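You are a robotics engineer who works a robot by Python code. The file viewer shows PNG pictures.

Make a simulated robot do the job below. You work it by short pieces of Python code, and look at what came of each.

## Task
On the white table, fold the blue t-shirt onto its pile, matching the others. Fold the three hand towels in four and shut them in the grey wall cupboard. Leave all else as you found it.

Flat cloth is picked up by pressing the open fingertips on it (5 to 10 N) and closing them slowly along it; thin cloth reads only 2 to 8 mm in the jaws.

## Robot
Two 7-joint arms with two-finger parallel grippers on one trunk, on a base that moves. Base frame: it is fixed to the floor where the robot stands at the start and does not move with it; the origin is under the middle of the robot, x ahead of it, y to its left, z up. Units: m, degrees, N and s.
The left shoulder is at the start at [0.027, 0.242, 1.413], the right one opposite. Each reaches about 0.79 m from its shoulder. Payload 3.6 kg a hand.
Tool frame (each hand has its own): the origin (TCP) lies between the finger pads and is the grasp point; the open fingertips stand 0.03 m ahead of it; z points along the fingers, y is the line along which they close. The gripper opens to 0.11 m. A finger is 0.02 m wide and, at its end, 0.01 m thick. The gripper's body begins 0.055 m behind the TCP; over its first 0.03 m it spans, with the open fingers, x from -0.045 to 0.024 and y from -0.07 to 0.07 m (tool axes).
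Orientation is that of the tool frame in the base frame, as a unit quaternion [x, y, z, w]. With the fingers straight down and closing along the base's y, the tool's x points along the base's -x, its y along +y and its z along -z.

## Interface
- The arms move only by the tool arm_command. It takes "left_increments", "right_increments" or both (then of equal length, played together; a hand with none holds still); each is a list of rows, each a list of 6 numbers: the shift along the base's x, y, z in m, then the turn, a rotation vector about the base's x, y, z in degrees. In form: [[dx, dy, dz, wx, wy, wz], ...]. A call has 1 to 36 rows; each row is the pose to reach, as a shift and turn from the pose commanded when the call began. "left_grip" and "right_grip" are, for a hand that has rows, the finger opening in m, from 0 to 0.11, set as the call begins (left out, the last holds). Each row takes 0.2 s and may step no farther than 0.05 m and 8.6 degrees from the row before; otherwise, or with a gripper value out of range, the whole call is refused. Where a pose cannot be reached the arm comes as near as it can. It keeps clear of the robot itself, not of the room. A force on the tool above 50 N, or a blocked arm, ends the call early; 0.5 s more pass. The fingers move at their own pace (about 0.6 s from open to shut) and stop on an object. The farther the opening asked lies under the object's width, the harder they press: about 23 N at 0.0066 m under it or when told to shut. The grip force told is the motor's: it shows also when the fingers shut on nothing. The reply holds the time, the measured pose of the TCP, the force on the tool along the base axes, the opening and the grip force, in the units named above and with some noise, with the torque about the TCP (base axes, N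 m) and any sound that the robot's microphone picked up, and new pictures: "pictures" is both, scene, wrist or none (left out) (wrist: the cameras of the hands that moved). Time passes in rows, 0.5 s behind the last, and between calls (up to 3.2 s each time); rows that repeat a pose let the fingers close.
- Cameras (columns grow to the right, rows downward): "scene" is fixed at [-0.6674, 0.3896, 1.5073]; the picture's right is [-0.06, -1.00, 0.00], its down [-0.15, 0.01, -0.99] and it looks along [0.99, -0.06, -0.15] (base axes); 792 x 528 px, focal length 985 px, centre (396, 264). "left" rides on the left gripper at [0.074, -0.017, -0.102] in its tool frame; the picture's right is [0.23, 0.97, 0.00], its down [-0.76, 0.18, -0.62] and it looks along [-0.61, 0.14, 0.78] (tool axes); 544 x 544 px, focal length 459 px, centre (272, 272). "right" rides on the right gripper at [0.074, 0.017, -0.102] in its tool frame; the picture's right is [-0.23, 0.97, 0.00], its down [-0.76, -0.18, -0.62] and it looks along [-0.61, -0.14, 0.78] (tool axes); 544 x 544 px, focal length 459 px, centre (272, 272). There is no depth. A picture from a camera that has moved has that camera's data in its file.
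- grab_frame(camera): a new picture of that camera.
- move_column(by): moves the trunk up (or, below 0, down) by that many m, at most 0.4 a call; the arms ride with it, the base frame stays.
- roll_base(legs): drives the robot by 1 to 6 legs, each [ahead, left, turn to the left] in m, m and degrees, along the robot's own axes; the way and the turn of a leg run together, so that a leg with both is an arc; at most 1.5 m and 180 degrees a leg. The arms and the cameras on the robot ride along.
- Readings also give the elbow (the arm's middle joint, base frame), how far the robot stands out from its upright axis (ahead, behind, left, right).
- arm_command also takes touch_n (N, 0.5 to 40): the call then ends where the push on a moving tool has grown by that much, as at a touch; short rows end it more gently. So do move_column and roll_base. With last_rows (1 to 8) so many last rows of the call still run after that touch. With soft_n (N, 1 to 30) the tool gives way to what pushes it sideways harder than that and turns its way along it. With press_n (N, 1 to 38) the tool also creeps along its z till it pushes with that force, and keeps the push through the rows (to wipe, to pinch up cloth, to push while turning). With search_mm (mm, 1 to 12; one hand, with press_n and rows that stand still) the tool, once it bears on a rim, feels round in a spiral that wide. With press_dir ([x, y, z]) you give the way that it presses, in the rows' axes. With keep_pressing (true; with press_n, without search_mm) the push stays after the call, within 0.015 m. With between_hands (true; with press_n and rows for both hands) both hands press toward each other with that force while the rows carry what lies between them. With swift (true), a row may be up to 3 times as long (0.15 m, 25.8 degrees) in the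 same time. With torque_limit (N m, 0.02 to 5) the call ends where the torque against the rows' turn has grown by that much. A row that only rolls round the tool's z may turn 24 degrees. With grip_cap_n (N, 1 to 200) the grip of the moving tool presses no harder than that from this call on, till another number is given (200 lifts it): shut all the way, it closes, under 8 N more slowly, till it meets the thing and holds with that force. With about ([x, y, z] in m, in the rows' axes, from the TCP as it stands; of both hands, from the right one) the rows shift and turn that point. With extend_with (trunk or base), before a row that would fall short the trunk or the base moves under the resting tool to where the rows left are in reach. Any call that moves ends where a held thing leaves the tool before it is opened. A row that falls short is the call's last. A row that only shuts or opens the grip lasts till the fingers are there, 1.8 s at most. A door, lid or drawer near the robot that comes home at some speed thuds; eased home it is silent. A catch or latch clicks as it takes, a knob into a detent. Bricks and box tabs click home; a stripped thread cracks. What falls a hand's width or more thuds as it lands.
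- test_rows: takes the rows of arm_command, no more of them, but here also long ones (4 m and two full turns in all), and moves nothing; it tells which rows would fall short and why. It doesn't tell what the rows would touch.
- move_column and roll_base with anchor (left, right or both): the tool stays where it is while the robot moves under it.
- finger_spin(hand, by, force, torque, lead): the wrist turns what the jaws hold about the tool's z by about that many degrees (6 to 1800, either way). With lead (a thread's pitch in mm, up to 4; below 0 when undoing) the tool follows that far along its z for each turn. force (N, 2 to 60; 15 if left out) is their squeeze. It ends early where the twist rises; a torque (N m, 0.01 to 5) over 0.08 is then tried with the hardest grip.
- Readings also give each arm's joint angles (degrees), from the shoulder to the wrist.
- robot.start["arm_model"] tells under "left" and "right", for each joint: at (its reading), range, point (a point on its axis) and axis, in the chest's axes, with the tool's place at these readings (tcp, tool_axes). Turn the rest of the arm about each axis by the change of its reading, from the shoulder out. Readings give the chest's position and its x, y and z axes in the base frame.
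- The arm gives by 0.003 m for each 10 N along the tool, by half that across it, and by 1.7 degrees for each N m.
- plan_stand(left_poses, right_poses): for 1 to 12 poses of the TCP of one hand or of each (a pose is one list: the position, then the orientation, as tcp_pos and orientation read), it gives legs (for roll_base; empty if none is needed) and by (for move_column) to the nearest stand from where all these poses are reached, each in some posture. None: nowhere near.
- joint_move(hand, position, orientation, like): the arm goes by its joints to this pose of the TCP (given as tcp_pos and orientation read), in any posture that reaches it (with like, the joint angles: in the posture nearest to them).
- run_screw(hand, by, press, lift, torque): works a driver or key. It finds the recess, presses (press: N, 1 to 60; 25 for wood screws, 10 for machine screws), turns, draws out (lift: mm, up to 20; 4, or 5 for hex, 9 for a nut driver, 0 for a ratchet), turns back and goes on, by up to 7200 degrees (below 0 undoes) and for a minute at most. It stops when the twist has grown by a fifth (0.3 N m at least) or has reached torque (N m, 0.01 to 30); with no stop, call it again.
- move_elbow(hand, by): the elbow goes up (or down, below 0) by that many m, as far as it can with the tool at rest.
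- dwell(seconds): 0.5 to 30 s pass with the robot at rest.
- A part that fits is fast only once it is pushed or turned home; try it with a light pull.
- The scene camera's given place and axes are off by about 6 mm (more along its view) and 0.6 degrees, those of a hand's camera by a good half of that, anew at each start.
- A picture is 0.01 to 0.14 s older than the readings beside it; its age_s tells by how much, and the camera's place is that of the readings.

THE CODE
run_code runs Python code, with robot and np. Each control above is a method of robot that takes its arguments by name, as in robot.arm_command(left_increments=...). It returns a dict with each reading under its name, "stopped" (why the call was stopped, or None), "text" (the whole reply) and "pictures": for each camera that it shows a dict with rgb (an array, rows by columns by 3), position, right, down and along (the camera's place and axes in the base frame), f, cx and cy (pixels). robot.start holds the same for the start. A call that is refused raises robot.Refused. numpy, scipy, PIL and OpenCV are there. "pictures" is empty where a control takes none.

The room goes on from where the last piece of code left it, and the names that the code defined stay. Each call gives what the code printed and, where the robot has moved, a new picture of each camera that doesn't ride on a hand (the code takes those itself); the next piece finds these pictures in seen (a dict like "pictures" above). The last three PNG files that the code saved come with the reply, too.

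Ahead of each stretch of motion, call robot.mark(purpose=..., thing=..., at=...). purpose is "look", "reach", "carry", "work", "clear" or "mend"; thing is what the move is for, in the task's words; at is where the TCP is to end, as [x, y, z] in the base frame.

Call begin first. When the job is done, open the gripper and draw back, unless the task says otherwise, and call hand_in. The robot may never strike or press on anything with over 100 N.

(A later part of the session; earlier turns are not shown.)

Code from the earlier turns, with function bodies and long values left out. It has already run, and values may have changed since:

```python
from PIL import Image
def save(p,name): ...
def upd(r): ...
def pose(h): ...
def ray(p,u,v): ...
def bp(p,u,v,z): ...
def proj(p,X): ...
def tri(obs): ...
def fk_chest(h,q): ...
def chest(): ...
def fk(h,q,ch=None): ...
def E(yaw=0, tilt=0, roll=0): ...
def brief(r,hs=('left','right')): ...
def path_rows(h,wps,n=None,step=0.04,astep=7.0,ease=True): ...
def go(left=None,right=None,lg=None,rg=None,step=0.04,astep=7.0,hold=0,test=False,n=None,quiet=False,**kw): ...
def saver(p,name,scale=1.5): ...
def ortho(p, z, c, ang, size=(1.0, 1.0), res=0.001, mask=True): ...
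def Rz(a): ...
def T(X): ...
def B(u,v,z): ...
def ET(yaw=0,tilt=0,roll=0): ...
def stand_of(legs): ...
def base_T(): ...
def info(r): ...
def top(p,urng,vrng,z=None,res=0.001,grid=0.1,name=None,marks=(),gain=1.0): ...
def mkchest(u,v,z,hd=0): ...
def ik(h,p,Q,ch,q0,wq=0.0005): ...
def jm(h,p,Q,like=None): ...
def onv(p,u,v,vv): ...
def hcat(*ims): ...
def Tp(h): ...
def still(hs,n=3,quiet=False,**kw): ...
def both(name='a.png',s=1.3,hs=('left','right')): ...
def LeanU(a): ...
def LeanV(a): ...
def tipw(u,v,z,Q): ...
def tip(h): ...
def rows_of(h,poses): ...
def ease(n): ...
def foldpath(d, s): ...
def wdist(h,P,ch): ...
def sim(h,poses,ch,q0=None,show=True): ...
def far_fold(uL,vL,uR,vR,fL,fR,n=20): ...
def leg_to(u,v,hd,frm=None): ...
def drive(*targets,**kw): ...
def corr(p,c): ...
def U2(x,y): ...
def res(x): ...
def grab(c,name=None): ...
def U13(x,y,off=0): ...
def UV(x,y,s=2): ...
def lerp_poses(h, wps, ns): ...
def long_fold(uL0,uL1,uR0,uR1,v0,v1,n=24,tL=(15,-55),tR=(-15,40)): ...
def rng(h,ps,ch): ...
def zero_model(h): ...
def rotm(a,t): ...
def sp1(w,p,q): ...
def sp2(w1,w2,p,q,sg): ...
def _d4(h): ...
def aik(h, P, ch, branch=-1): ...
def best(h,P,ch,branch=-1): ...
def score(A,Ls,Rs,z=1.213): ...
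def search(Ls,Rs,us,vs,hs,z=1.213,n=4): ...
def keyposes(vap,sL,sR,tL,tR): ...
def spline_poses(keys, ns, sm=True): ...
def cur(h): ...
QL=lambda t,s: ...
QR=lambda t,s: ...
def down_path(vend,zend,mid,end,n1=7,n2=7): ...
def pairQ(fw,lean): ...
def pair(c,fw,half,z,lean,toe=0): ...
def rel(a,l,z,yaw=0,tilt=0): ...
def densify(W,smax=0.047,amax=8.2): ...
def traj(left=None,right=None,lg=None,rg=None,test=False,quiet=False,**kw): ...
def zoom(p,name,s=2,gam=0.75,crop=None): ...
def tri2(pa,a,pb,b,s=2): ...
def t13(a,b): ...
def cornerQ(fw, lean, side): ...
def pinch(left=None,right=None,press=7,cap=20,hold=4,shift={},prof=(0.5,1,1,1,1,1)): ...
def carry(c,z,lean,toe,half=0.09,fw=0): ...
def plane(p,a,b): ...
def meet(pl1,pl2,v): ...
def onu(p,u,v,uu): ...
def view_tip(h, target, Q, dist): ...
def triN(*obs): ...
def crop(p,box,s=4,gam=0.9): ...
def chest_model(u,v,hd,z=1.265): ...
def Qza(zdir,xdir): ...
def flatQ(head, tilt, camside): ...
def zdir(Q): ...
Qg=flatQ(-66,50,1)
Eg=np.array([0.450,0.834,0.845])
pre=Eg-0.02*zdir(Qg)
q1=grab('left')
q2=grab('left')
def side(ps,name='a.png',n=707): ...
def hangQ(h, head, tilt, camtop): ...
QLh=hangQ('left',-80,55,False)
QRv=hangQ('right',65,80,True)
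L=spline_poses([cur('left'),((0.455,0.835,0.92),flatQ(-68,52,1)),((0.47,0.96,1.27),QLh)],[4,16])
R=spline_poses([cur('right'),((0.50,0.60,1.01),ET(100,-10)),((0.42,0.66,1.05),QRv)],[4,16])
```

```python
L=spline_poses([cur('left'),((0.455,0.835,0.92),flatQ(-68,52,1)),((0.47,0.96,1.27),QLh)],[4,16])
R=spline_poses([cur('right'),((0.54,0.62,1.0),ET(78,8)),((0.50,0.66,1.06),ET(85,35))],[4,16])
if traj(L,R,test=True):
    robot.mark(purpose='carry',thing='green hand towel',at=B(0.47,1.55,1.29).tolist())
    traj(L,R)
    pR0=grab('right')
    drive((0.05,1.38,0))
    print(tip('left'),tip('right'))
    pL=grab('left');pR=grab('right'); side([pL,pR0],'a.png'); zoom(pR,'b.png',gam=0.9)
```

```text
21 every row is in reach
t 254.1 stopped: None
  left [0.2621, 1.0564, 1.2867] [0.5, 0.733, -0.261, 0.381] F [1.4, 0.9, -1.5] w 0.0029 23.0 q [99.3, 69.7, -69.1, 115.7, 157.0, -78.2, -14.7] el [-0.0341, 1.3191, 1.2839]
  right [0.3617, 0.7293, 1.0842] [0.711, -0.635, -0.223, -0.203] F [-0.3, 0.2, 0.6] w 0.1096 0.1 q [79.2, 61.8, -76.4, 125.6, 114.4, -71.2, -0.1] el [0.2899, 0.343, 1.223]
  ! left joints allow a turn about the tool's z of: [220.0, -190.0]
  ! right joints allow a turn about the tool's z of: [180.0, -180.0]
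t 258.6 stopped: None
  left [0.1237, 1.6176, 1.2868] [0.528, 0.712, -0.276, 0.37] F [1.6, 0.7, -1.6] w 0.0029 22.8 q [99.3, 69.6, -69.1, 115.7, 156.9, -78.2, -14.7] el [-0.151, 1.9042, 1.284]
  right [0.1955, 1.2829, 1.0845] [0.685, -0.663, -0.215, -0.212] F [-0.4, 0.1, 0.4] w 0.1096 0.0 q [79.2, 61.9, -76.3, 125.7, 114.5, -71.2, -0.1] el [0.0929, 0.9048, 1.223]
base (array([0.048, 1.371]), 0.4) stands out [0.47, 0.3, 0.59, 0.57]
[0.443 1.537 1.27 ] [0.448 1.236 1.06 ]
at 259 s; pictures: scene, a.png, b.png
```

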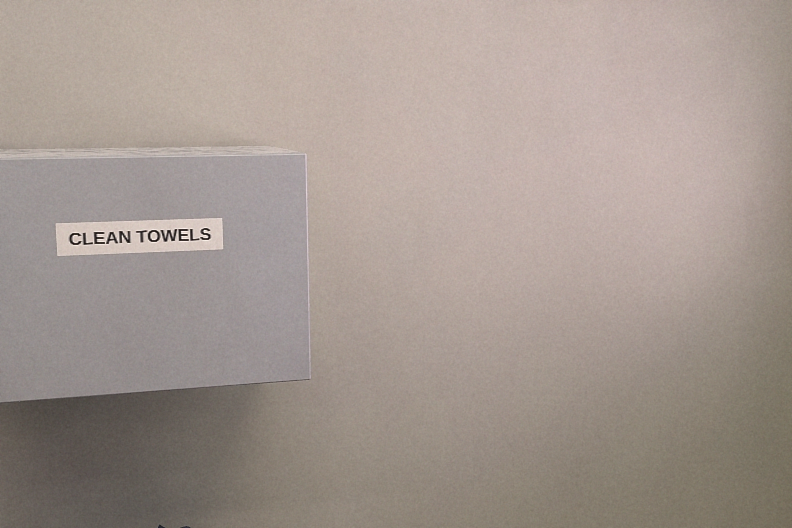

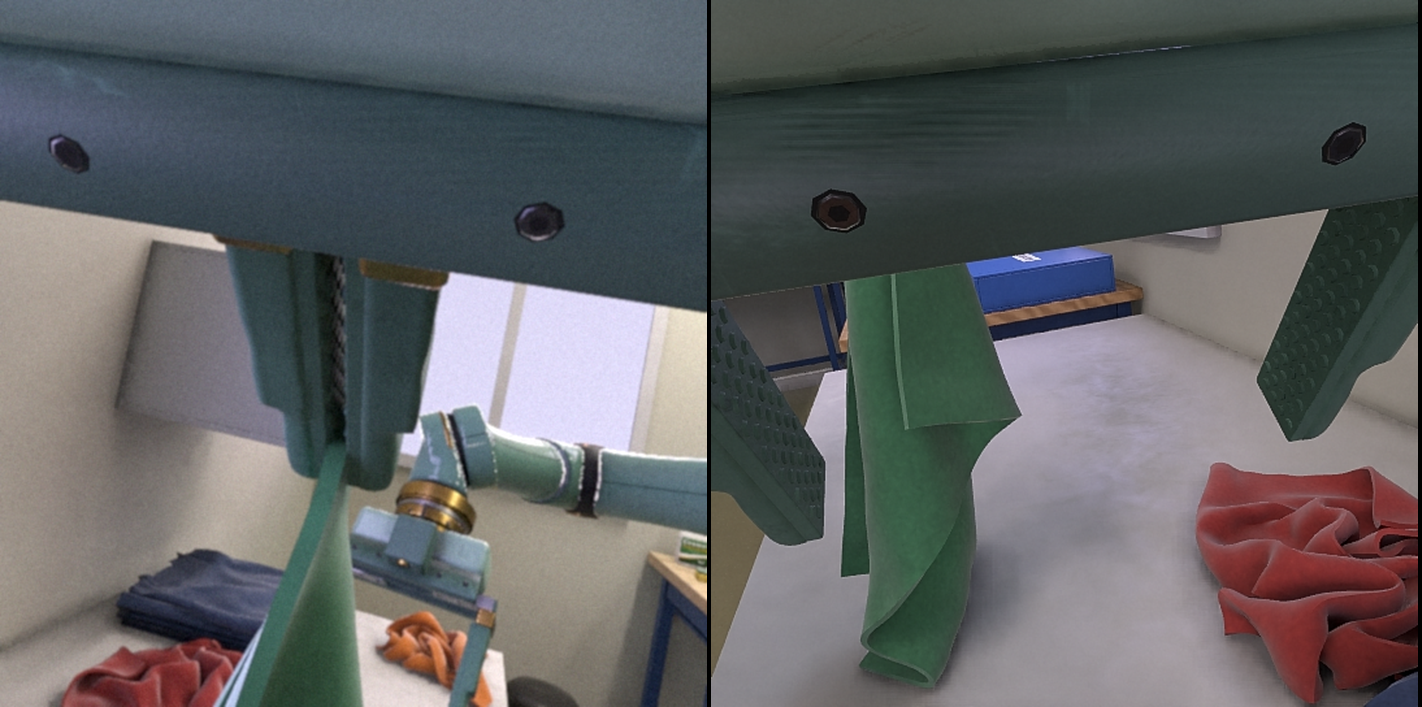

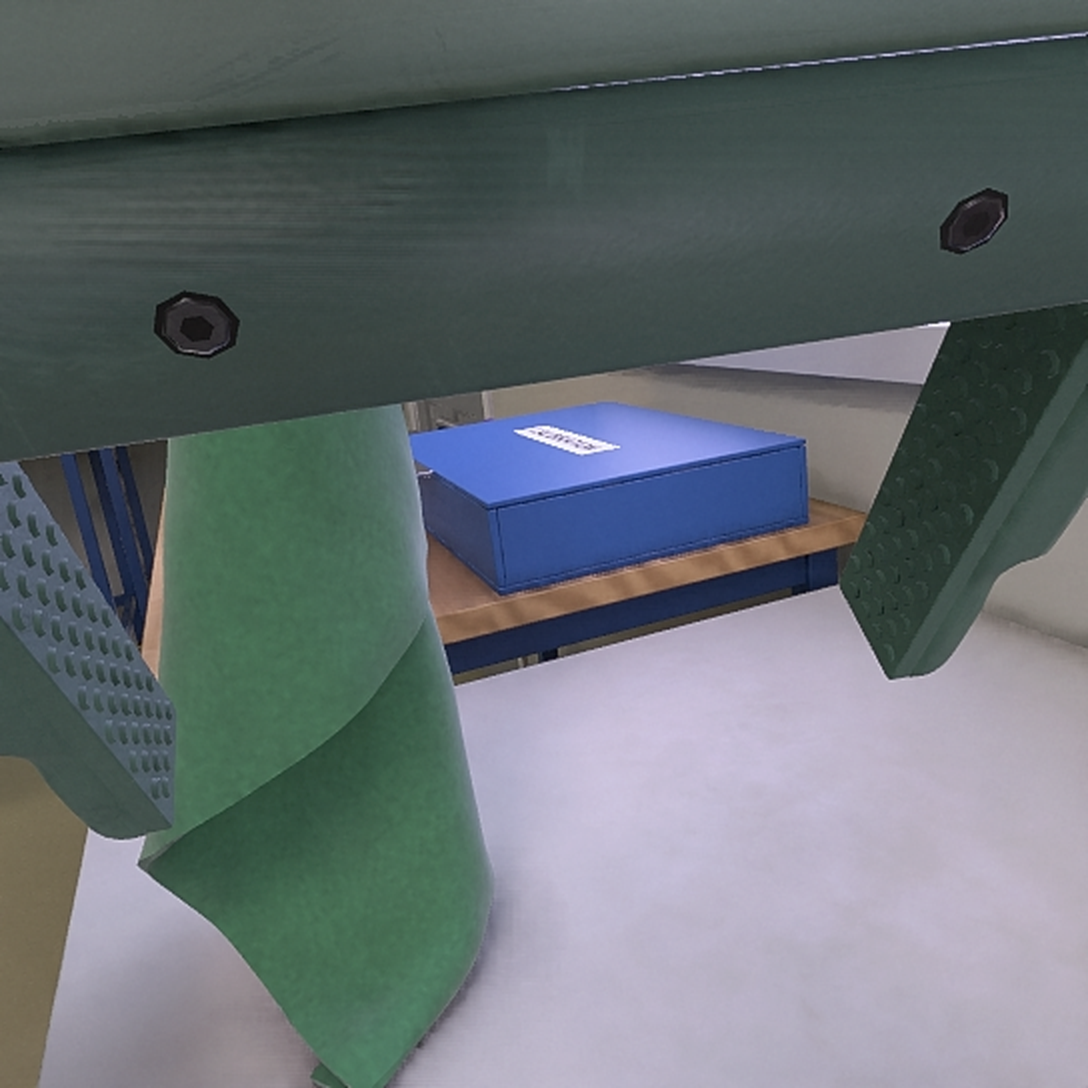

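```python
L=spline_poses([cur('left'),((0.47,1.52,1.40),hangQ('left',-80,60,False))],[8])
R=spline_poses([cur('right'),((0.48,1.24,1.15),ET(85,42))],[8])
if traj(L,R,test=True):
    robot.mark(purpose='work',thing='green hand towel',at=L[-1][0].tolist())
    traj(L,R)
    pL=grab('left');pR=grab('right'); zoom(pL,'a.png',s=1); zoom(pR,'b.png',gam=0.9)
```

```text
9 every row is in reach
t 264.6 stopped: None
  left [0.1508, 1.6078, 1.4149] [0.487, 0.716, -0.282, 0.414] F [1.5, 0.9, -1.8] w 0.0029 23.1 q [113.1, 58.3, -66.2, 100.3, 161.4, -84.9, -0.5] el [-0.105, 1.8812, 1.3331]
  right [0.2281, 1.2909, 1.1725] [0.697, -0.621, -0.268, -0.238] F [-0.6, 0.3, 0.4] w 0.1096 0.1 q [86.1, 58.8, -69.5, 115.1, 134.4, -78.9, -8.6] el [0.1069, 0.9171, 1.2452]
  ! left joints allow a turn about the tool's z of: [230.0, -170.0]
  ! right joints allow a turn about the tool's z of: [220.0, -220.0]
at 265 s; pictures: scene, a.png, b.png
```

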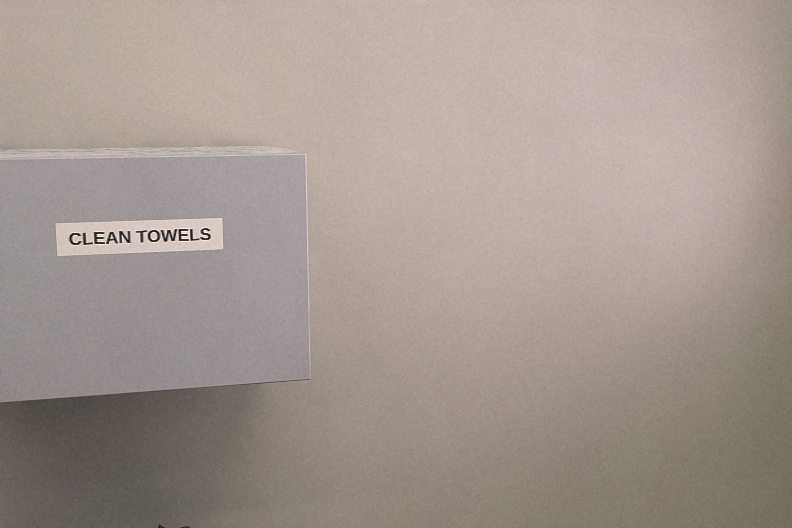

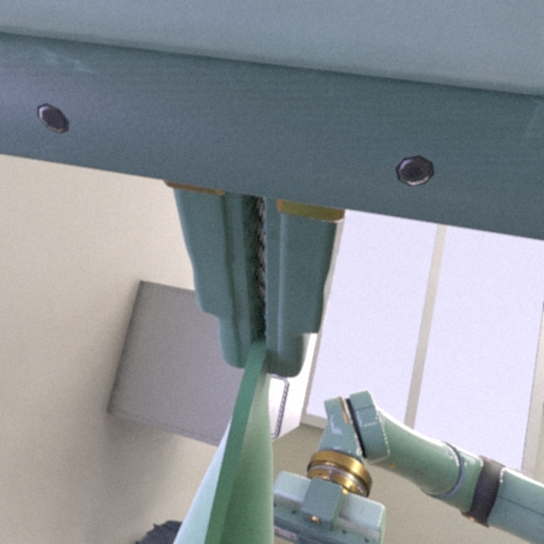

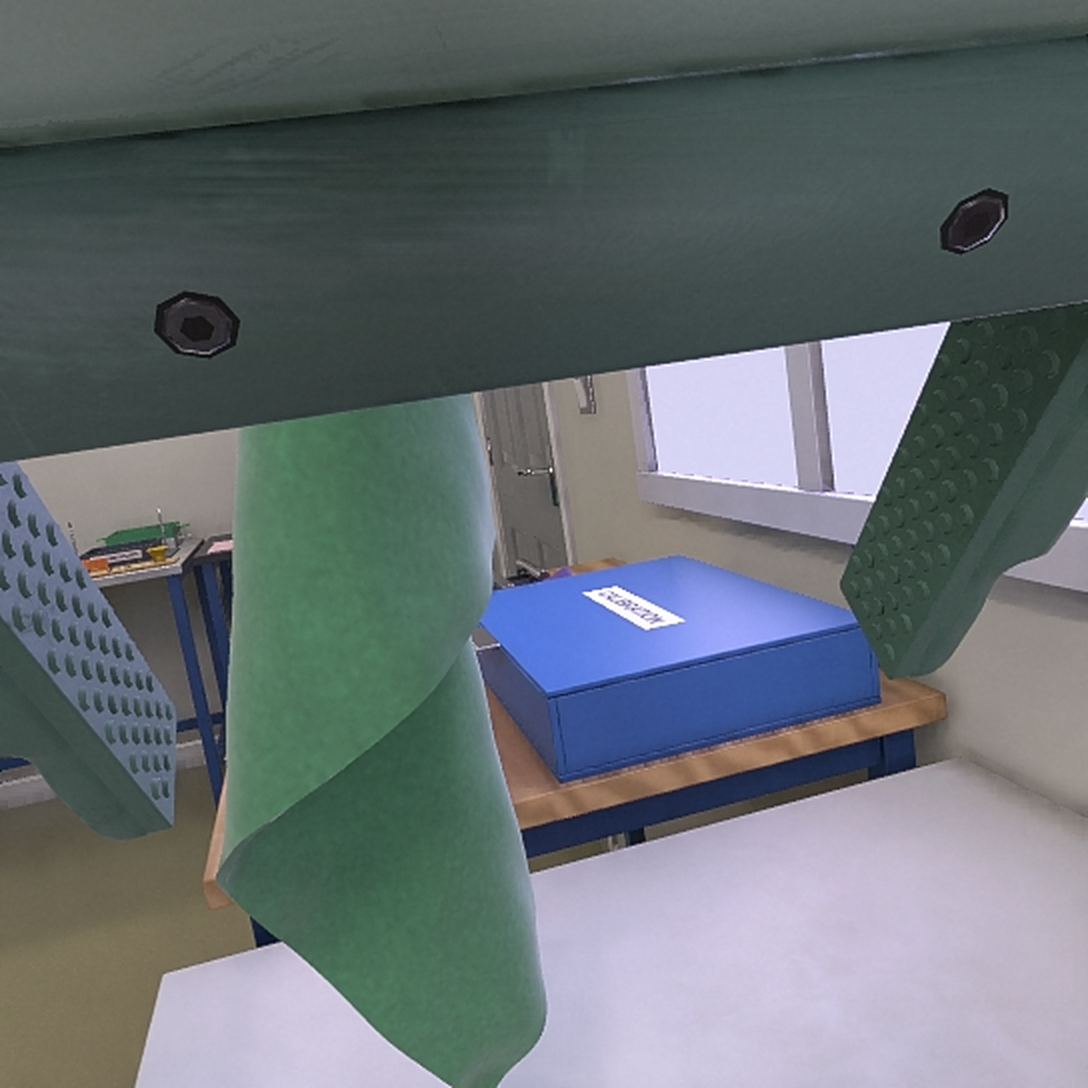

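```python
ch=chest()
for pos in ((0.42,1.48,1.38),(0.38,1.48,1.36),(0.38,1.55,1.36),(0.40,1.42,1.33)):
    for head,tilt in ((-120,50),(-140,40),(-160,30),(-180,15),(-200,0)):
        b=best('left',tipw(*pos,hangQ('left',head,tilt,False)),ch); print(pos,head,tilt,round(b[0]),b[1].round(0))
```

```text
(0.42, 1.48, 1.38) -120 50 18 [ 149.   37. -125.   85. -146. -108.  -46.]
(0.42, 1.48, 1.38) -140 40 25 [ 145.   26. -120.   73. -137. -133.  -43.]
(0.42, 1.48, 1.38) -160 30 15 [ 151.   14. -130.   67. -127. -149.  -56.]
(0.42, 1.48, 1.38) -180 15 17 [ 153.   15. -120.   72. -147. -143.  -74.]
(0.42, 1.48, 1.38) -200 0 0 [ 170.   13. -135.   84. -162. -114. -121.]
(0.38, 1.48, 1.36) -120 50 14 [ 156.   41. -130.   98. -148.  -99.  -51.]
(0.38, 1.48, 1.36) -140 40 19 [ 149.   32. -120.   88. -145. -121.  -49.]
(0.38, 1.48, 1.36) -160 30 20 [ 148.   25. -115.   82. -144. -136.  -53.]
(0.38, 1.48, 1.36) -180 15 10 [ 137.   25.  -90.   86. -154. -151.  -44.]
(0.38, 1.48, 1.36) -200 0 3 [ 128.   26.  -70.   96. -161. -160.  -44.]
(0.38, 1.55, 1.36) -120 50 14 [ 156.   50. -130.   96. -148. -112.  -44.]
(0.38, 1.55, 1.36) -140 40 21 [ 149.   41. -120.   88. -143. -133.  -42.]
(0.38, 1.55, 1.36) -160 30 18 [ 151.   33. -120.   85. -139. -146.  -51.]
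(0.38, 1.55, 1.36) -180 15 12 [ 148.   34. -105.   91. -152. -149.  -58.]
(0.38, 1.55, 1.36) -200 0 2 [ 136.   39.  -80.  101. -162. -155.  -59.]
(0.4, 1.42, 1.33) -120 50 15 [ 151.   31. -130.   97. -149.  -88.  -59.]
(0.4, 1.42, 1.33) -140 40 18 [ 147.   21. -125.   84. -146. -110.  -59.]
(0.4, 1.42, 1.33) -160 30 20 [ 149.   12. -125.   78. -144. -125.  -67.]
(0.4, 1.42, 1.33) -180 15 11 [ 159.    6. -130.   81. -153. -118.  -93.]
(0.4, 1.42, 1.33) -200 0 -1 [ 171.    5. -135.   92. -163.  -98. -125.]
at 265 s; pictures: none, as the robot has not moved
```

```python
def best(h,P,ch,branch=-1):
    q,mg,el=aik(h,P,ch,branch); mg=np.where(q[:,4]<-100,mg-60,mg); i=mg.argmax(); return mg[i],q[i],T(el[i])
(ub,vb),hb=base_T()
for zc in (1.40,1.5):
  ch=chest_model(ub,vb,hb,zc)
  for pos in ((0.42,1.48,1.38),(0.40,1.40,1.36)):
    for head,tilt in ((-120,50),(-140,40),(-160,30),(-180,15),(-200,0),(-230,0)):
        b=best('left',tipw(*pos,hangQ('left',head,tilt,False)),ch); print(zc,pos,head,tilt,round(b[0]),b[1].round(0))
```

```text
1.4 (0.42, 1.48, 1.38) -120 50 -6 [  77.   38.  -45.   97.  170. -124.   -7.]
1.4 (0.42, 1.48, 1.38) -140 40 -51 [ 138.   26. -135.   87. -155. -105.  -74.]
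1.4 (0.42, 1.48, 1.38) -160 30 -53 [ 143.   15. -140.   84. -154. -112.  -89.]
1.4 (0.42, 1.48, 1.38) -180 15 -14 [ 125.   26. -100.   91.  178. -126.  -70.]
1.4 (0.42, 1.48, 1.38) -200 0 3 [ 126.   30.  -95.  104.  161. -117.  -88.]
1.4 (0.42, 1.48, 1.38) -230 0 3 [ 126.   30.  -95.  104.  161. -117. -118.]
1.4 (0.4, 1.4, 1.36) -120 50 8 [  73.   27.  -45.  102.  156. -114.   -3.]
1.4 (0.4, 1.4, 1.36) -140 40 -7 [  87.   22.  -60.   90.  171. -128.  -14.]
1.4 (0.4, 1.4, 1.36) -160 30 -15 [ 104.   18.  -80.   85.  179. -130.  -37.]
1.4 (0.4, 1.4, 1.36) -180 15 -8 [ 116.   15.  -90.   90.  172. -124.  -59.]
1.4 (0.4, 1.4, 1.36) -200 0 7 [ 121.   18.  -90.  101.  157. -114.  -78.]
1.4 (0.4, 1.4, 1.36) -230 0 7 [ 121.   18.  -90.  101.  157. -114. -108.]
1.5 (0.42, 1.48, 1.38) -120 50 6 [  62.   39.  -45.  100.  158. -118.  -19.]
1.5 (0.42, 1.48, 1.38) -140 40 -4 [  83.   36.  -70.   92.  168. -124.  -34.]
1.5 (0.42, 1.48, 1.38) -160 30 -6 [  96.   31.  -85.   90.  170. -127.  -50.]
1.5 (0.42, 1.48, 1.38) -180 15 5 [ 108.   29.  -95.   99.  159. -118.  -70.]
1.5 (0.42, 1.48, 1.38) -200 0 21 [ 115.   32. -100.  112.  143. -103.  -90.]
1.5 (0.42, 1.48, 1.38) -230 0 21 [ 115.   32. -100.  112.  143. -103. -120.]
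1.5 (0.4, 1.4, 1.36) -120 50 19 [  58.   28.  -45.  104.  145. -112.  -13.]
1.5 (0.4, 1.4, 1.36) -140 40 7 [  76.   25.  -65.   94.  157. -119.  -27.]
1.5 (0.4, 1.4, 1.36) -160 30 2 [  90.   20.  -80.   90.  162. -122.  -43.]
1.5 (0.4, 1.4, 1.36) -180 15 10 [ 102.   17.  -90.   96.  154. -116.  -61.]
1.5 (0.4, 1.4, 1.36) -200 0 25 [ 105.   19.  -90.  109.  139. -109.  -75.]
1.5 (0.4, 1.4, 1.36) -230 0 25 [ 105.   19.  -90.  109.  139. -109. -105.]
at 265 s; pictures: none, as the robot has not moved
```

```python
L=spline_poses([cur('left'),((0.55,1.48,1.45),hangQ('left',5,72,False))],[14])
R=spline_poses([cur('right'),((0.44,1.20,1.10),ET(80,36))],[14])
if traj(L,R,test=True):
    traj(L,R)
    pL=grab('left');pR=grab('right'); zoom(pL,'a.png',s=1); zoom(pR,'b.png',gam=0.9)
```

```text
15 every row is in reach
t 271.9 stopped: None
  left [0.2192, 1.5516, 1.4598] [-0.113, 0.801, 0.084, 0.582] F [-1.2, 1.2, -1.6] w 0.0029 23.1 q [148.3, 29.5, -97.8, 112.2, 99.9, -102.8, 118.9] el [-0.0791, 1.761, 1.4901]
  right [0.1941, 1.2455, 1.1239] [0.681, -0.665, -0.22, -0.216] F [-0.5, 0.4, 0.8] w 0.1096 0.1 q [81.8, 69.2, -71.8, 127.0, 125.5, -76.0, -3.6] el [0.0649, 0.878, 1.241]
  ! left joints allow a turn about the tool's z of: [290.0, -50.0]
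  ! right joints allow a turn about the tool's z of: [180.0, -220.0]
at 272 s; pictures: scene, a.png, b.png
```

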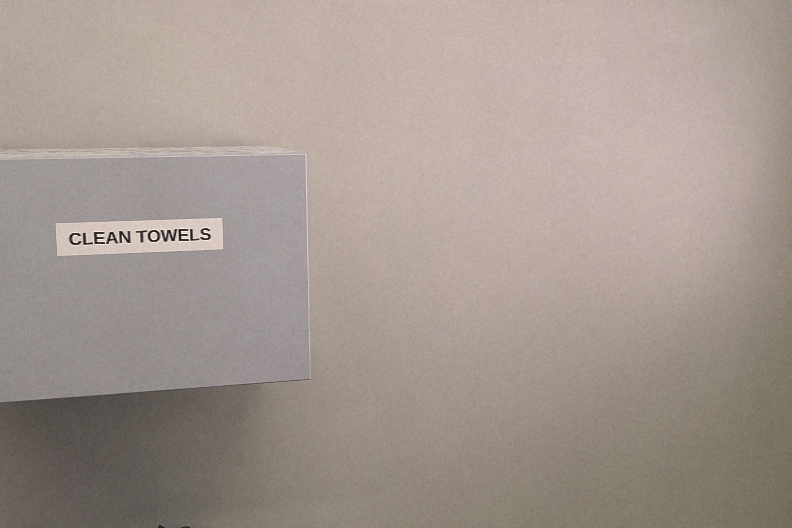

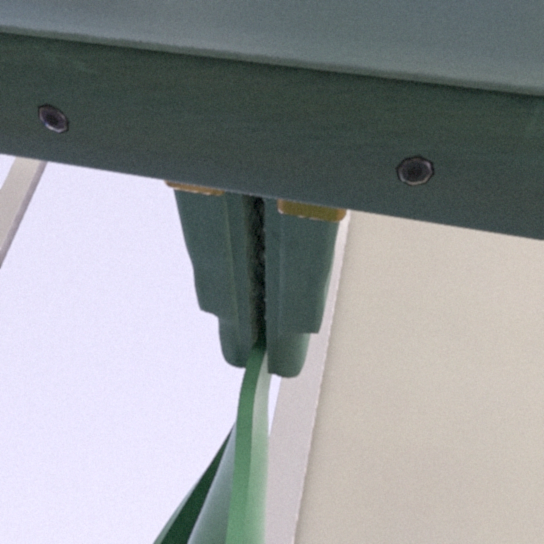

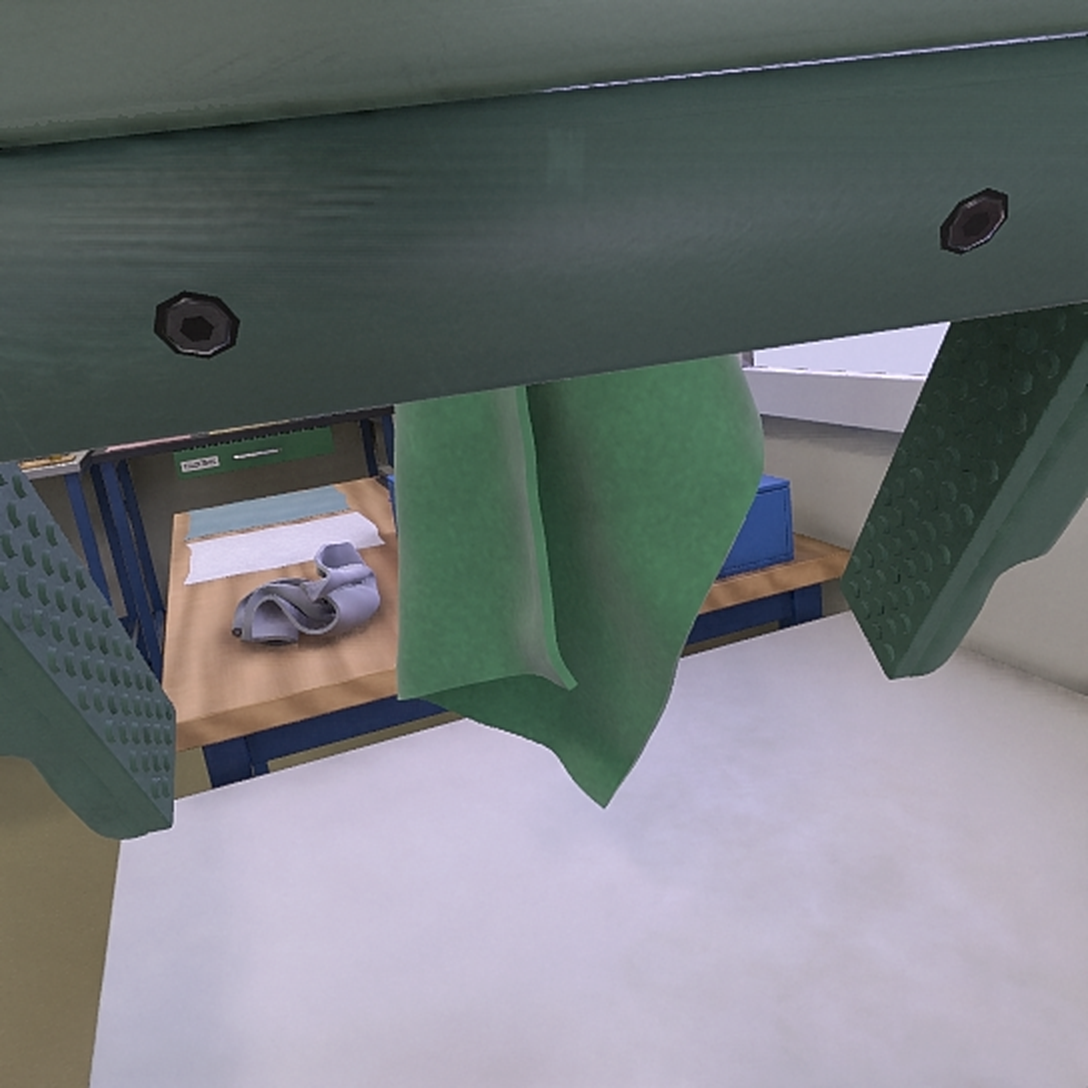

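```python
def onz(p,xy,z): return T(bp(p,*UV(*xy),z))
pR1=pR
for z in (0.95,0.965,0.98,1.0): print(z,onz(pR,(573,688),z))
for z in (0.87,0.89,0.91): print('G4',onz(pR,(605,806),z))
print(T(pR['position']))
R=spline_poses([cur('right'),((0.49,1.30,1.0),ET(80,45))],[6])
if traj(None,R,test=True):
    robot.mark(purpose='reach',thing='green hand towel',at=B(0.52,1.42,0.97).tolist())
    traj(None,R)
    pR=grab('right'); zoom(pR,'b.png',gam=0.9)
```

```text
0.95 [0.552 1.5   0.95 ]
0.965 [0.542 1.47  0.965]
0.98 [0.531 1.44  0.98 ]
1.0 [0.517 1.399 1.   ]
G4 [0.564 1.506 0.87 ]
G4 [0.553 1.476 0.89 ]
G4 [0.542 1.447 0.91 ]
[0.401 1.072 1.162]
7 every row is in reach
t 277.8 stopped: None
  right [0.2241, 1.3498, 1.0216] [0.662, -0.645, -0.273, -0.267] F [-0.6, 0.3, 0.8] w 0.1096 0.0 q [67.7, 50.6, -76.7, 113.6, 103.6, -55.3, -11.0] el [0.115, 0.949, 1.1691]
  ! right joints allow a turn about the tool's z of: [240.0, -160.0]
at 278 s; pictures: scene, b.png
```

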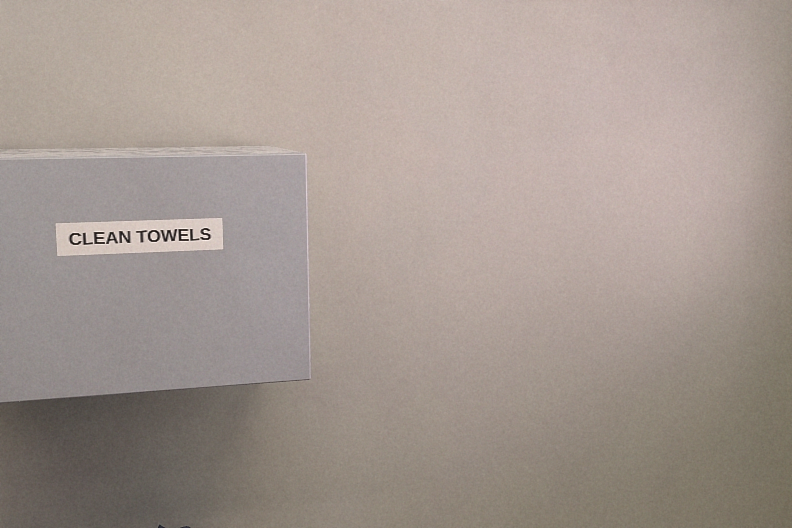

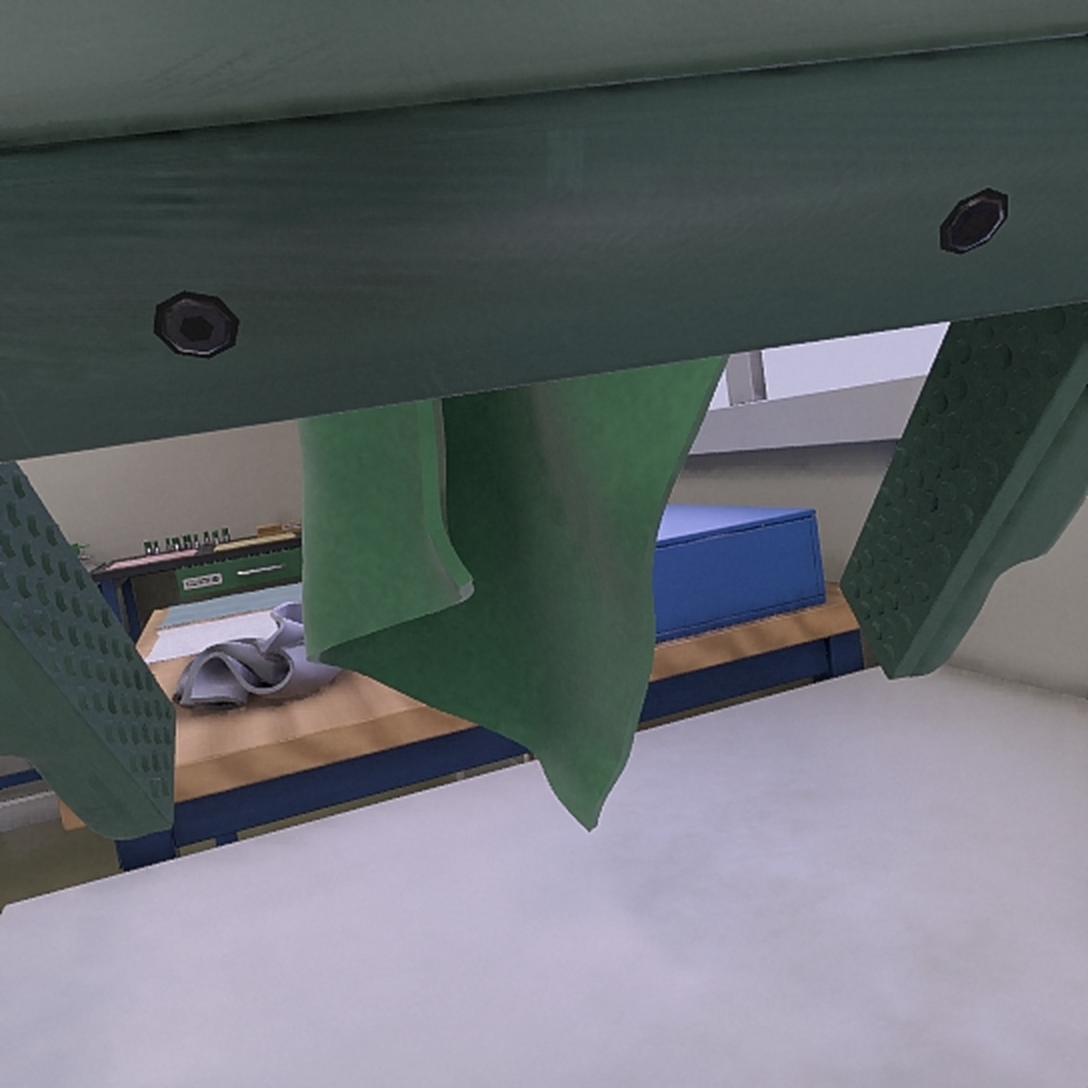

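```python
print(triN((pR1,(573,688)),(pR,(470,592))))
print(triN((pR1,(400,697)),(pR,(308,660))))
print(tip('left'),tip('right'),base_T())
```

```text
(array([0.508, 1.388, 1.004]), [[5.3, -2.8], [-8.1, 4.5]])
(array([0.464, 1.507, 0.97 ]), [[-2.7, 1.8], [4.0, -2.4]])
[0.55  1.48  1.451] [0.49 1.3  1.  ] (array([0.048, 1.371]), 0.4)
at 278 s; pictures: none, as the robot has not moved
```

```python
pR=grab('right'); zoom(pR,'a.png'); pL=grab('left'); zoom(pL,'b.png'); pS=grab('scene','c.png')
print(T(pR['position']),T(pR1['position']),T(pL['position']))
```

```text
[0.45  1.165 1.041] [0.401 1.072 1.162] [0.406 1.449 1.423]
at 282 s; pictures: a.png, b.png, c.png
```

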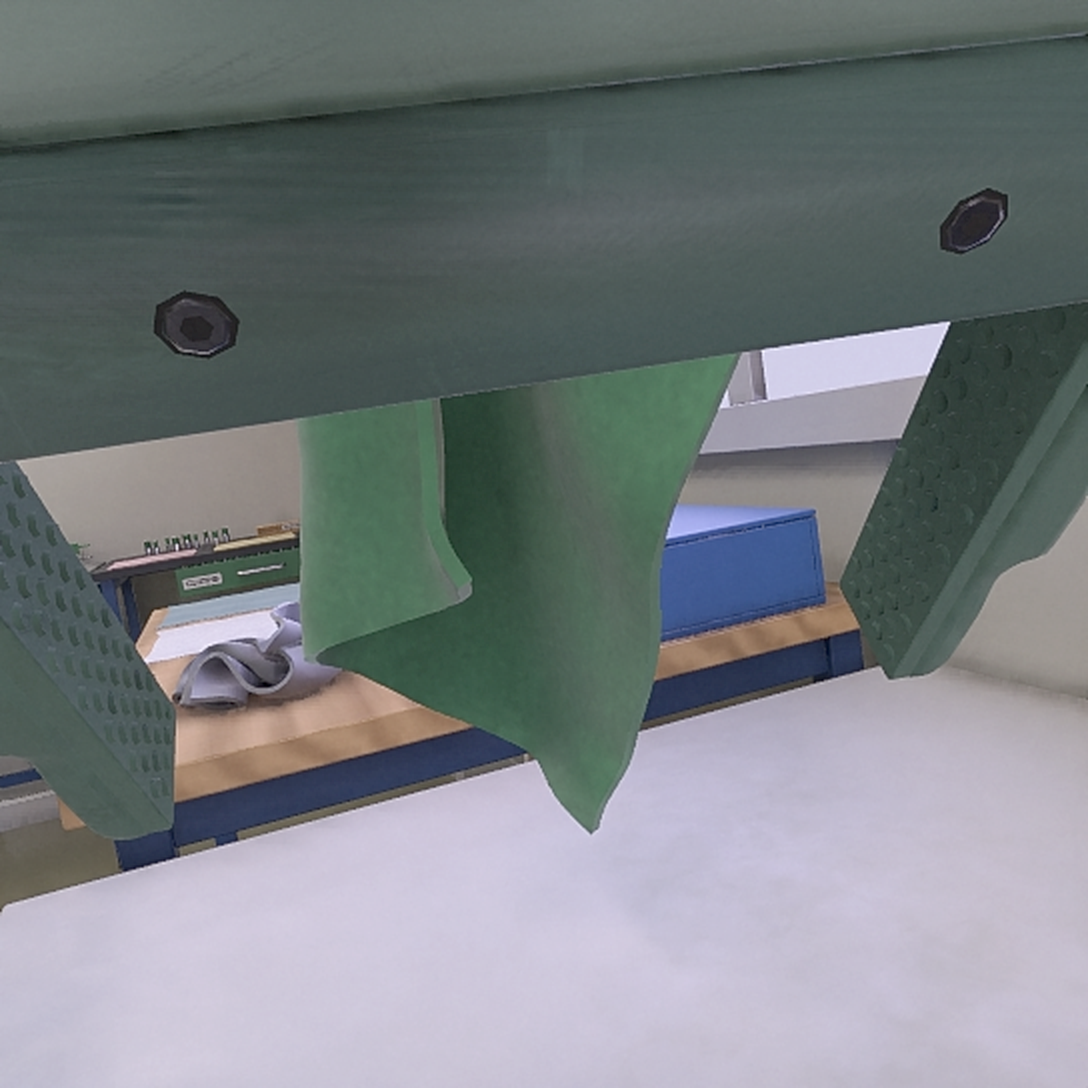

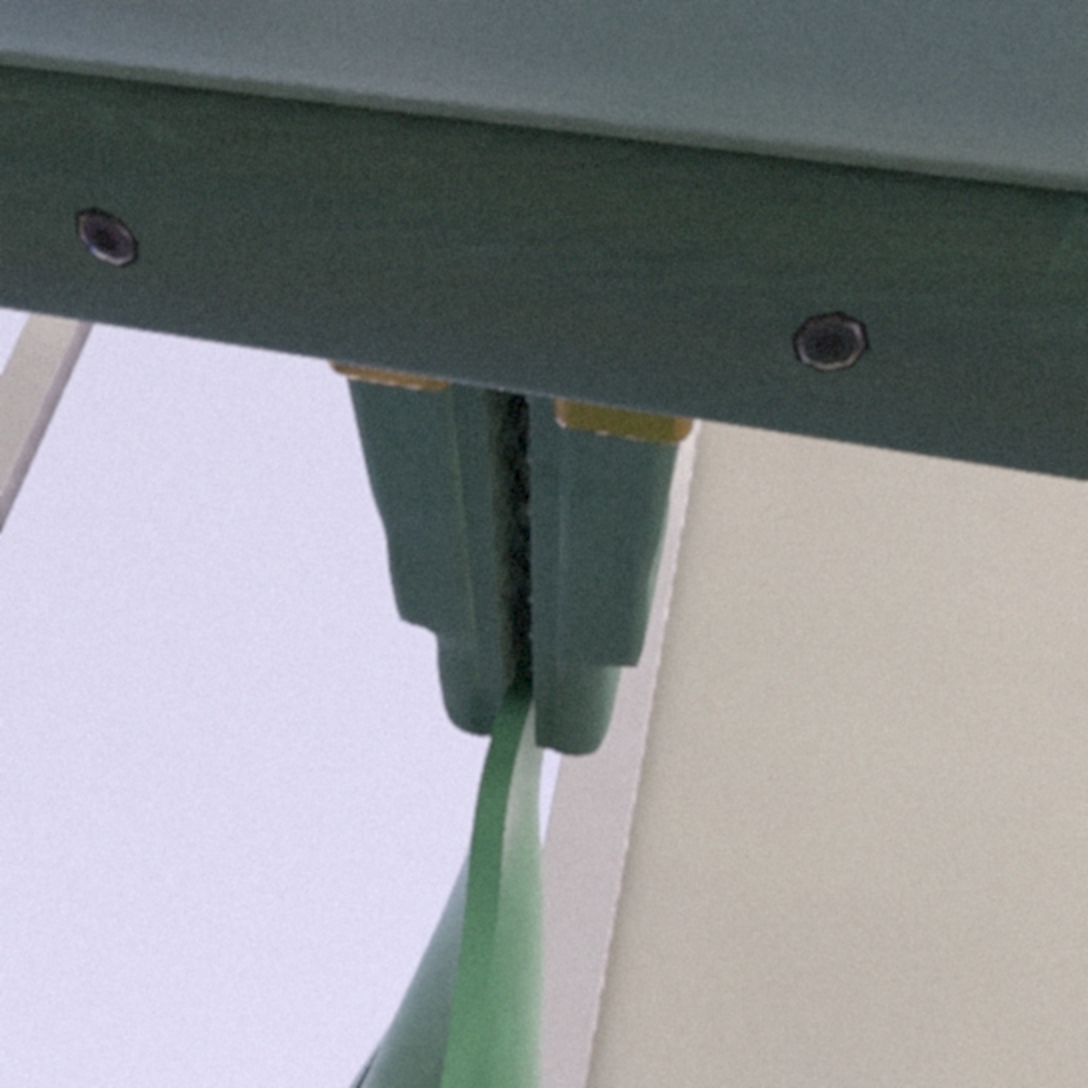

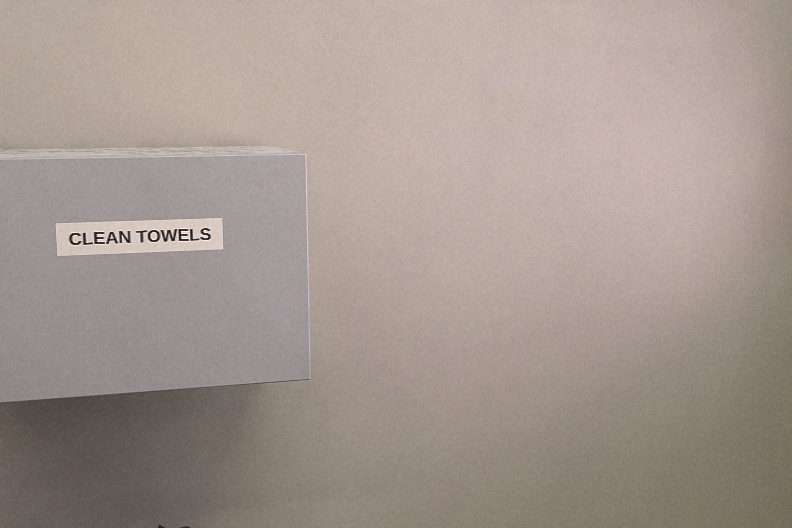

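```python
Qg=ET(95,70)
P=tipw(0.512,1.335,1.025,Qg)
print(best('right',P,chest()), best('right',tipw(0.505,1.41,1.02,ET(100,78)),chest()))
L=lerp_poses('right',[P],[6])
if traj(right=L,test=True):
    robot.mark(purpose='reach',thing='green hand towel, second corner',at=B(0.507,1.38,1.03).tolist())
    traj(right=L,rg=0.075)
    pR2=pR; pR=grab('right'); zoom(pR,'a.png')
```

```text
(np.float64(40.65098637070099), array([  33.555,   18.506,  -20.   ,   91.85 ,  123.349, -100.192,  -32.264]), array([0.268, 1.04 , 1.014])) (np.float64(35.992071634196655), array([ 37.046,  12.992, -30.   ,  82.706, 126.325, -90.348, -44.312]), array([0.286, 1.074, 1.017]))
6 every row is in reach
t 283.4 stopped: None
  right [0.2459, 1.3828, 1.0353] [0.655, -0.49, -0.461, -0.345] F [-1.2, 0.6, -0.4] w 0.0745 0.0 q [54.2, 40.3, -60.7, 91.9, 142.0, -63.6, -56.3] el [0.1101, 0.9889, 1.109]
  ! right joints allow a turn about the tool's z of: [240.0, -170.0]
at 284 s; pictures: scene, a.png
```

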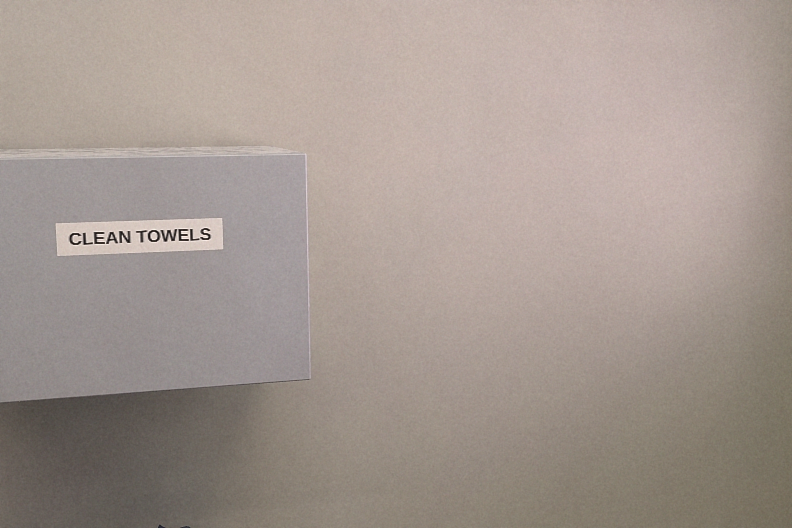

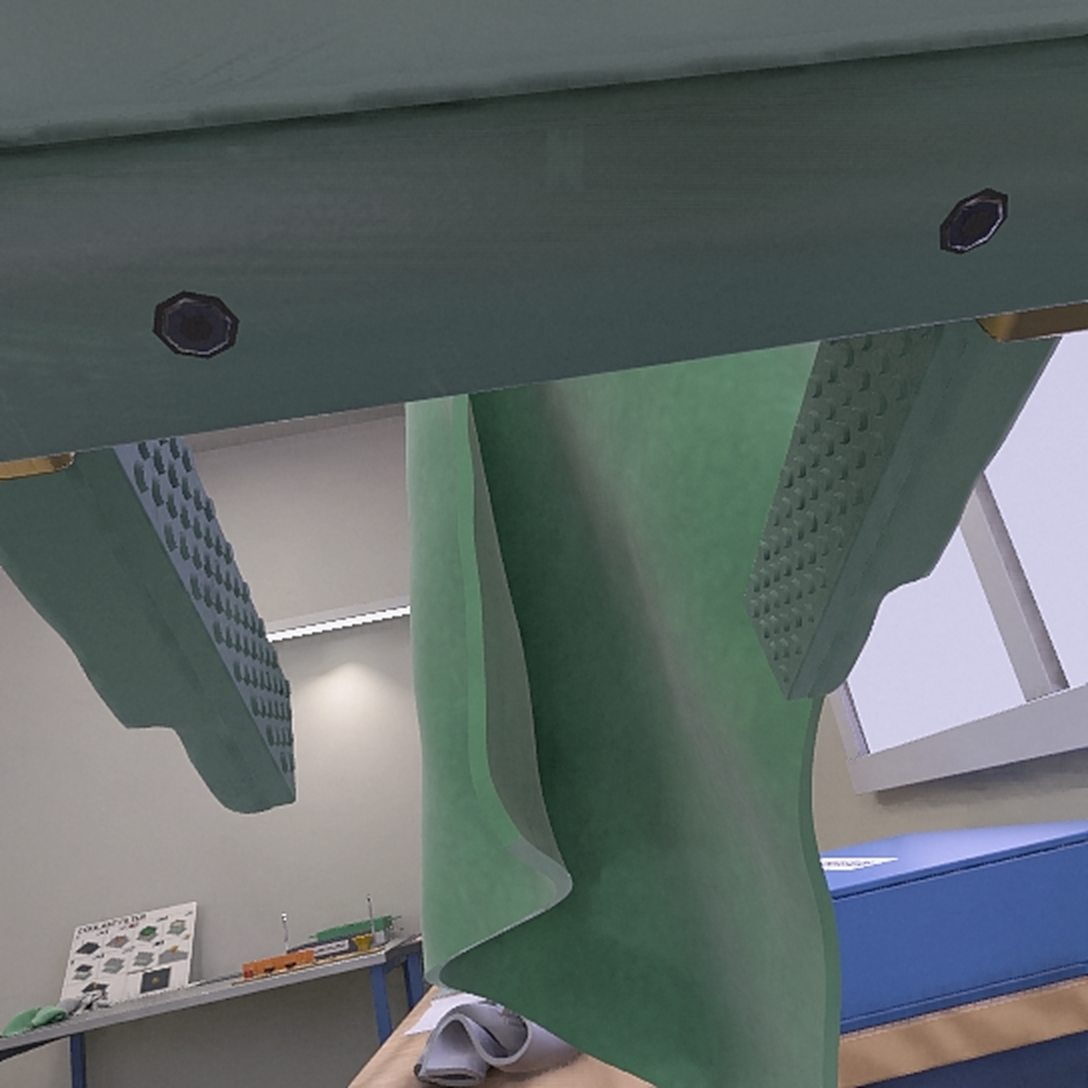

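```python
print(triN((pR2,(467,591)),(pR,(567,882))))
print(triN((pR1,(573,688)),(pR2,(467,591)),(pR,(567,882))))
print(triN((pR2,(312,658)),(pR,(432,977))))
print(T(pR['position']),tip('right'))
```

```text
(array([0.514, 1.437, 0.994]), [[0.9, -2.3], [-0.9, 3.0]])
(array([0.512, 1.404, 0.998]), [[6.7, -1.7], [-11.1, -3.6], [1.6, 8.5]])
(array([0.468, 1.493, 0.974]), [[0.3, -0.7], [-0.3, 0.9]])
[0.509 1.19  1.002] [0.512 1.335 1.025]
at 284 s; pictures: none, as the robot has not moved
```

```python
Qg=ET(105,78)
P=tipw(0.502,1.459,1.003,Qg)
L=lerp_poses('right',[P],[8])
if traj(right=L,test=True):
    robot.mark(purpose='reach',thing='green hand towel, second corner',at=P[0].tolist())
    traj(right=L,rg=0.055)
    pR3=pR; pR=grab('right'); zoom(pR,'a.png')
```

```text
8 every row is in reach
t 286.4 stopped: None
  right [0.2164, 1.5038, 1.0095] [0.661, -0.412, -0.533, -0.331] F [-1.0, 0.5, -0.8] w 0.0545 0.0 q [54.1, 17.6, -62.2, 72.6, 145.1, -69.8, -64.4] el [0.1239, 1.1069, 1.0739]
  ! right joints allow a turn about the tool's z of: [250.0, -130.0]
at 287 s; pictures: scene, a.png
```

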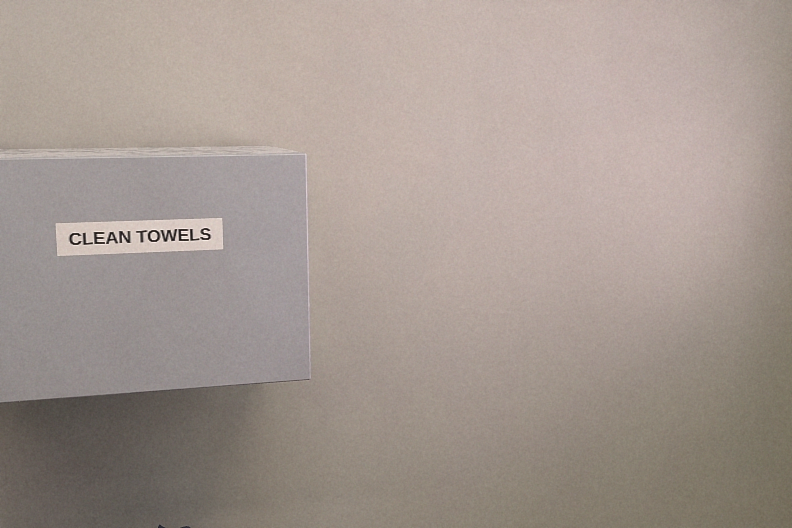

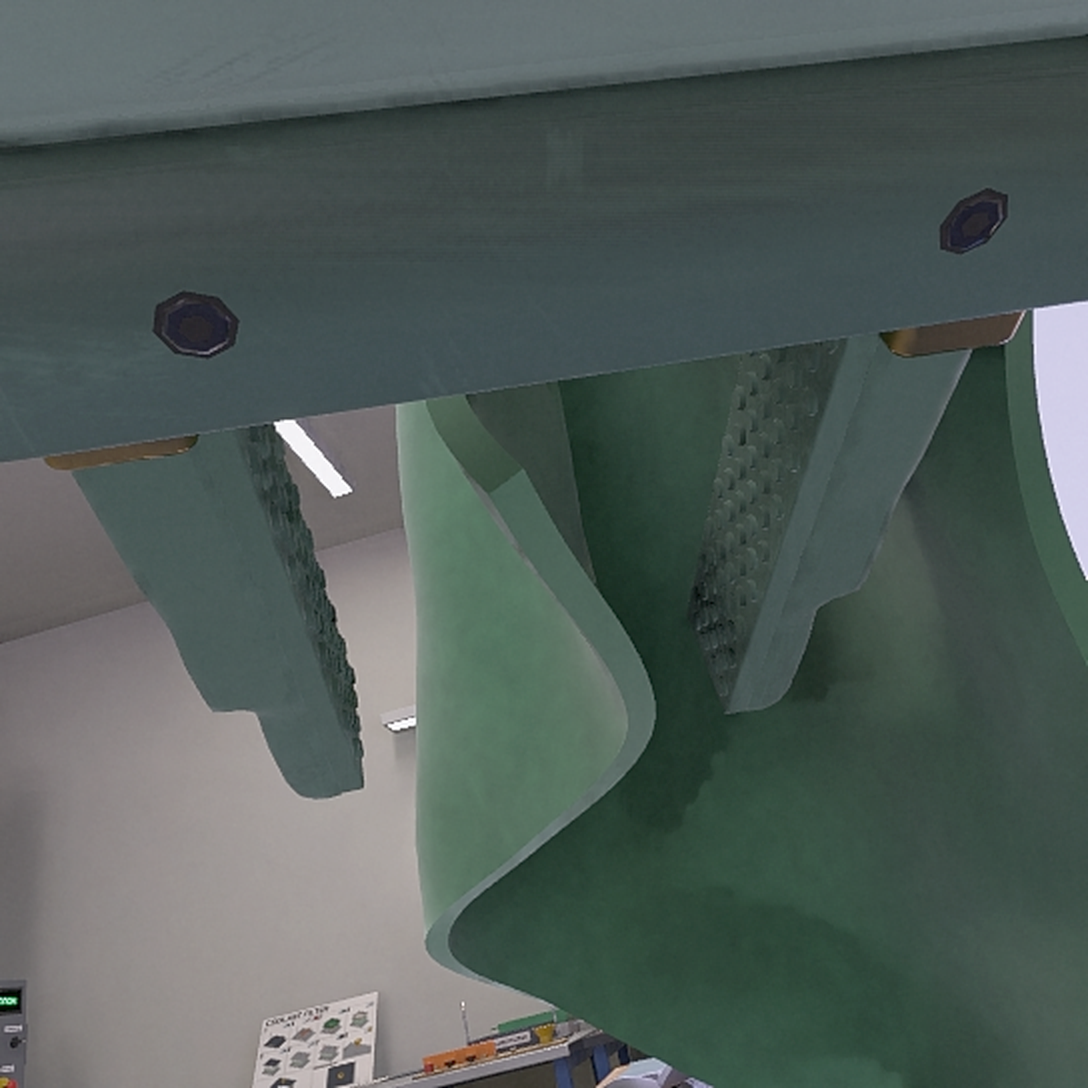

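```python
c,e=triN((pR3,(521,845)),(pR,(510,482))); print(c,e)
b,e=triN((pR3,(565,882)),(pR,(642,712))); print(b,e)
def intool(h,X):
    p,Q=pose(h); return Q.inv().apply(B(*X)-p)
print(intool('right',c),intool('right',b))
print(triN((pR3,(432,977)),(pR,(436,945))))
```

```text
[0.509 1.397 1.005] [[-10.6, 4.4], [22.8, -10.4]]
[0.515 1.452 0.993] [[-5.0, 2.1], [9.0, -4.3]]
[ 0.012  0.009 -0.031] [ 0.012 -0.011  0.022]
(array([0.467, 1.5  , 0.973]), [[-0.3, 0.5], [0.6, -0.9]])
at 287 s; pictures: none, as the robot has not moved
```

```python
p,Q=pose('right'); P=(p+Q.apply([0.0,0.004,-0.032]),Q)
robot.mark(purpose='reach',thing='green hand towel, second corner',at=P[0].tolist())
traj(right=lerp_poses('right',[P],[3]),rg=0.04,quiet=True)
pR4=pR; pR=grab('right'); zoom(pR,'a.png')
still(['right'],4,right_grip=0.0)
pR=grab('right'); zoom(pR,'b.png'); print(tip('right'))
```

```text
t 289.2 stopped: None
  right [0.2268, 1.4737, 1.0154] [0.661, -0.413, -0.533, -0.33] F [-1.0, 0.8, -1.1] w 0.0032 22.9 q [52.8, 21.1, -58.7, 74.5, 146.1, -74.2, -62.4] el [0.1209, 1.087, 1.0739]
  ! right joints allow a turn about the tool's z of: [240.0, -140.0]
[0.506 1.428 1.009]
at 289 s; pictures: scene, a.png, b.png
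```

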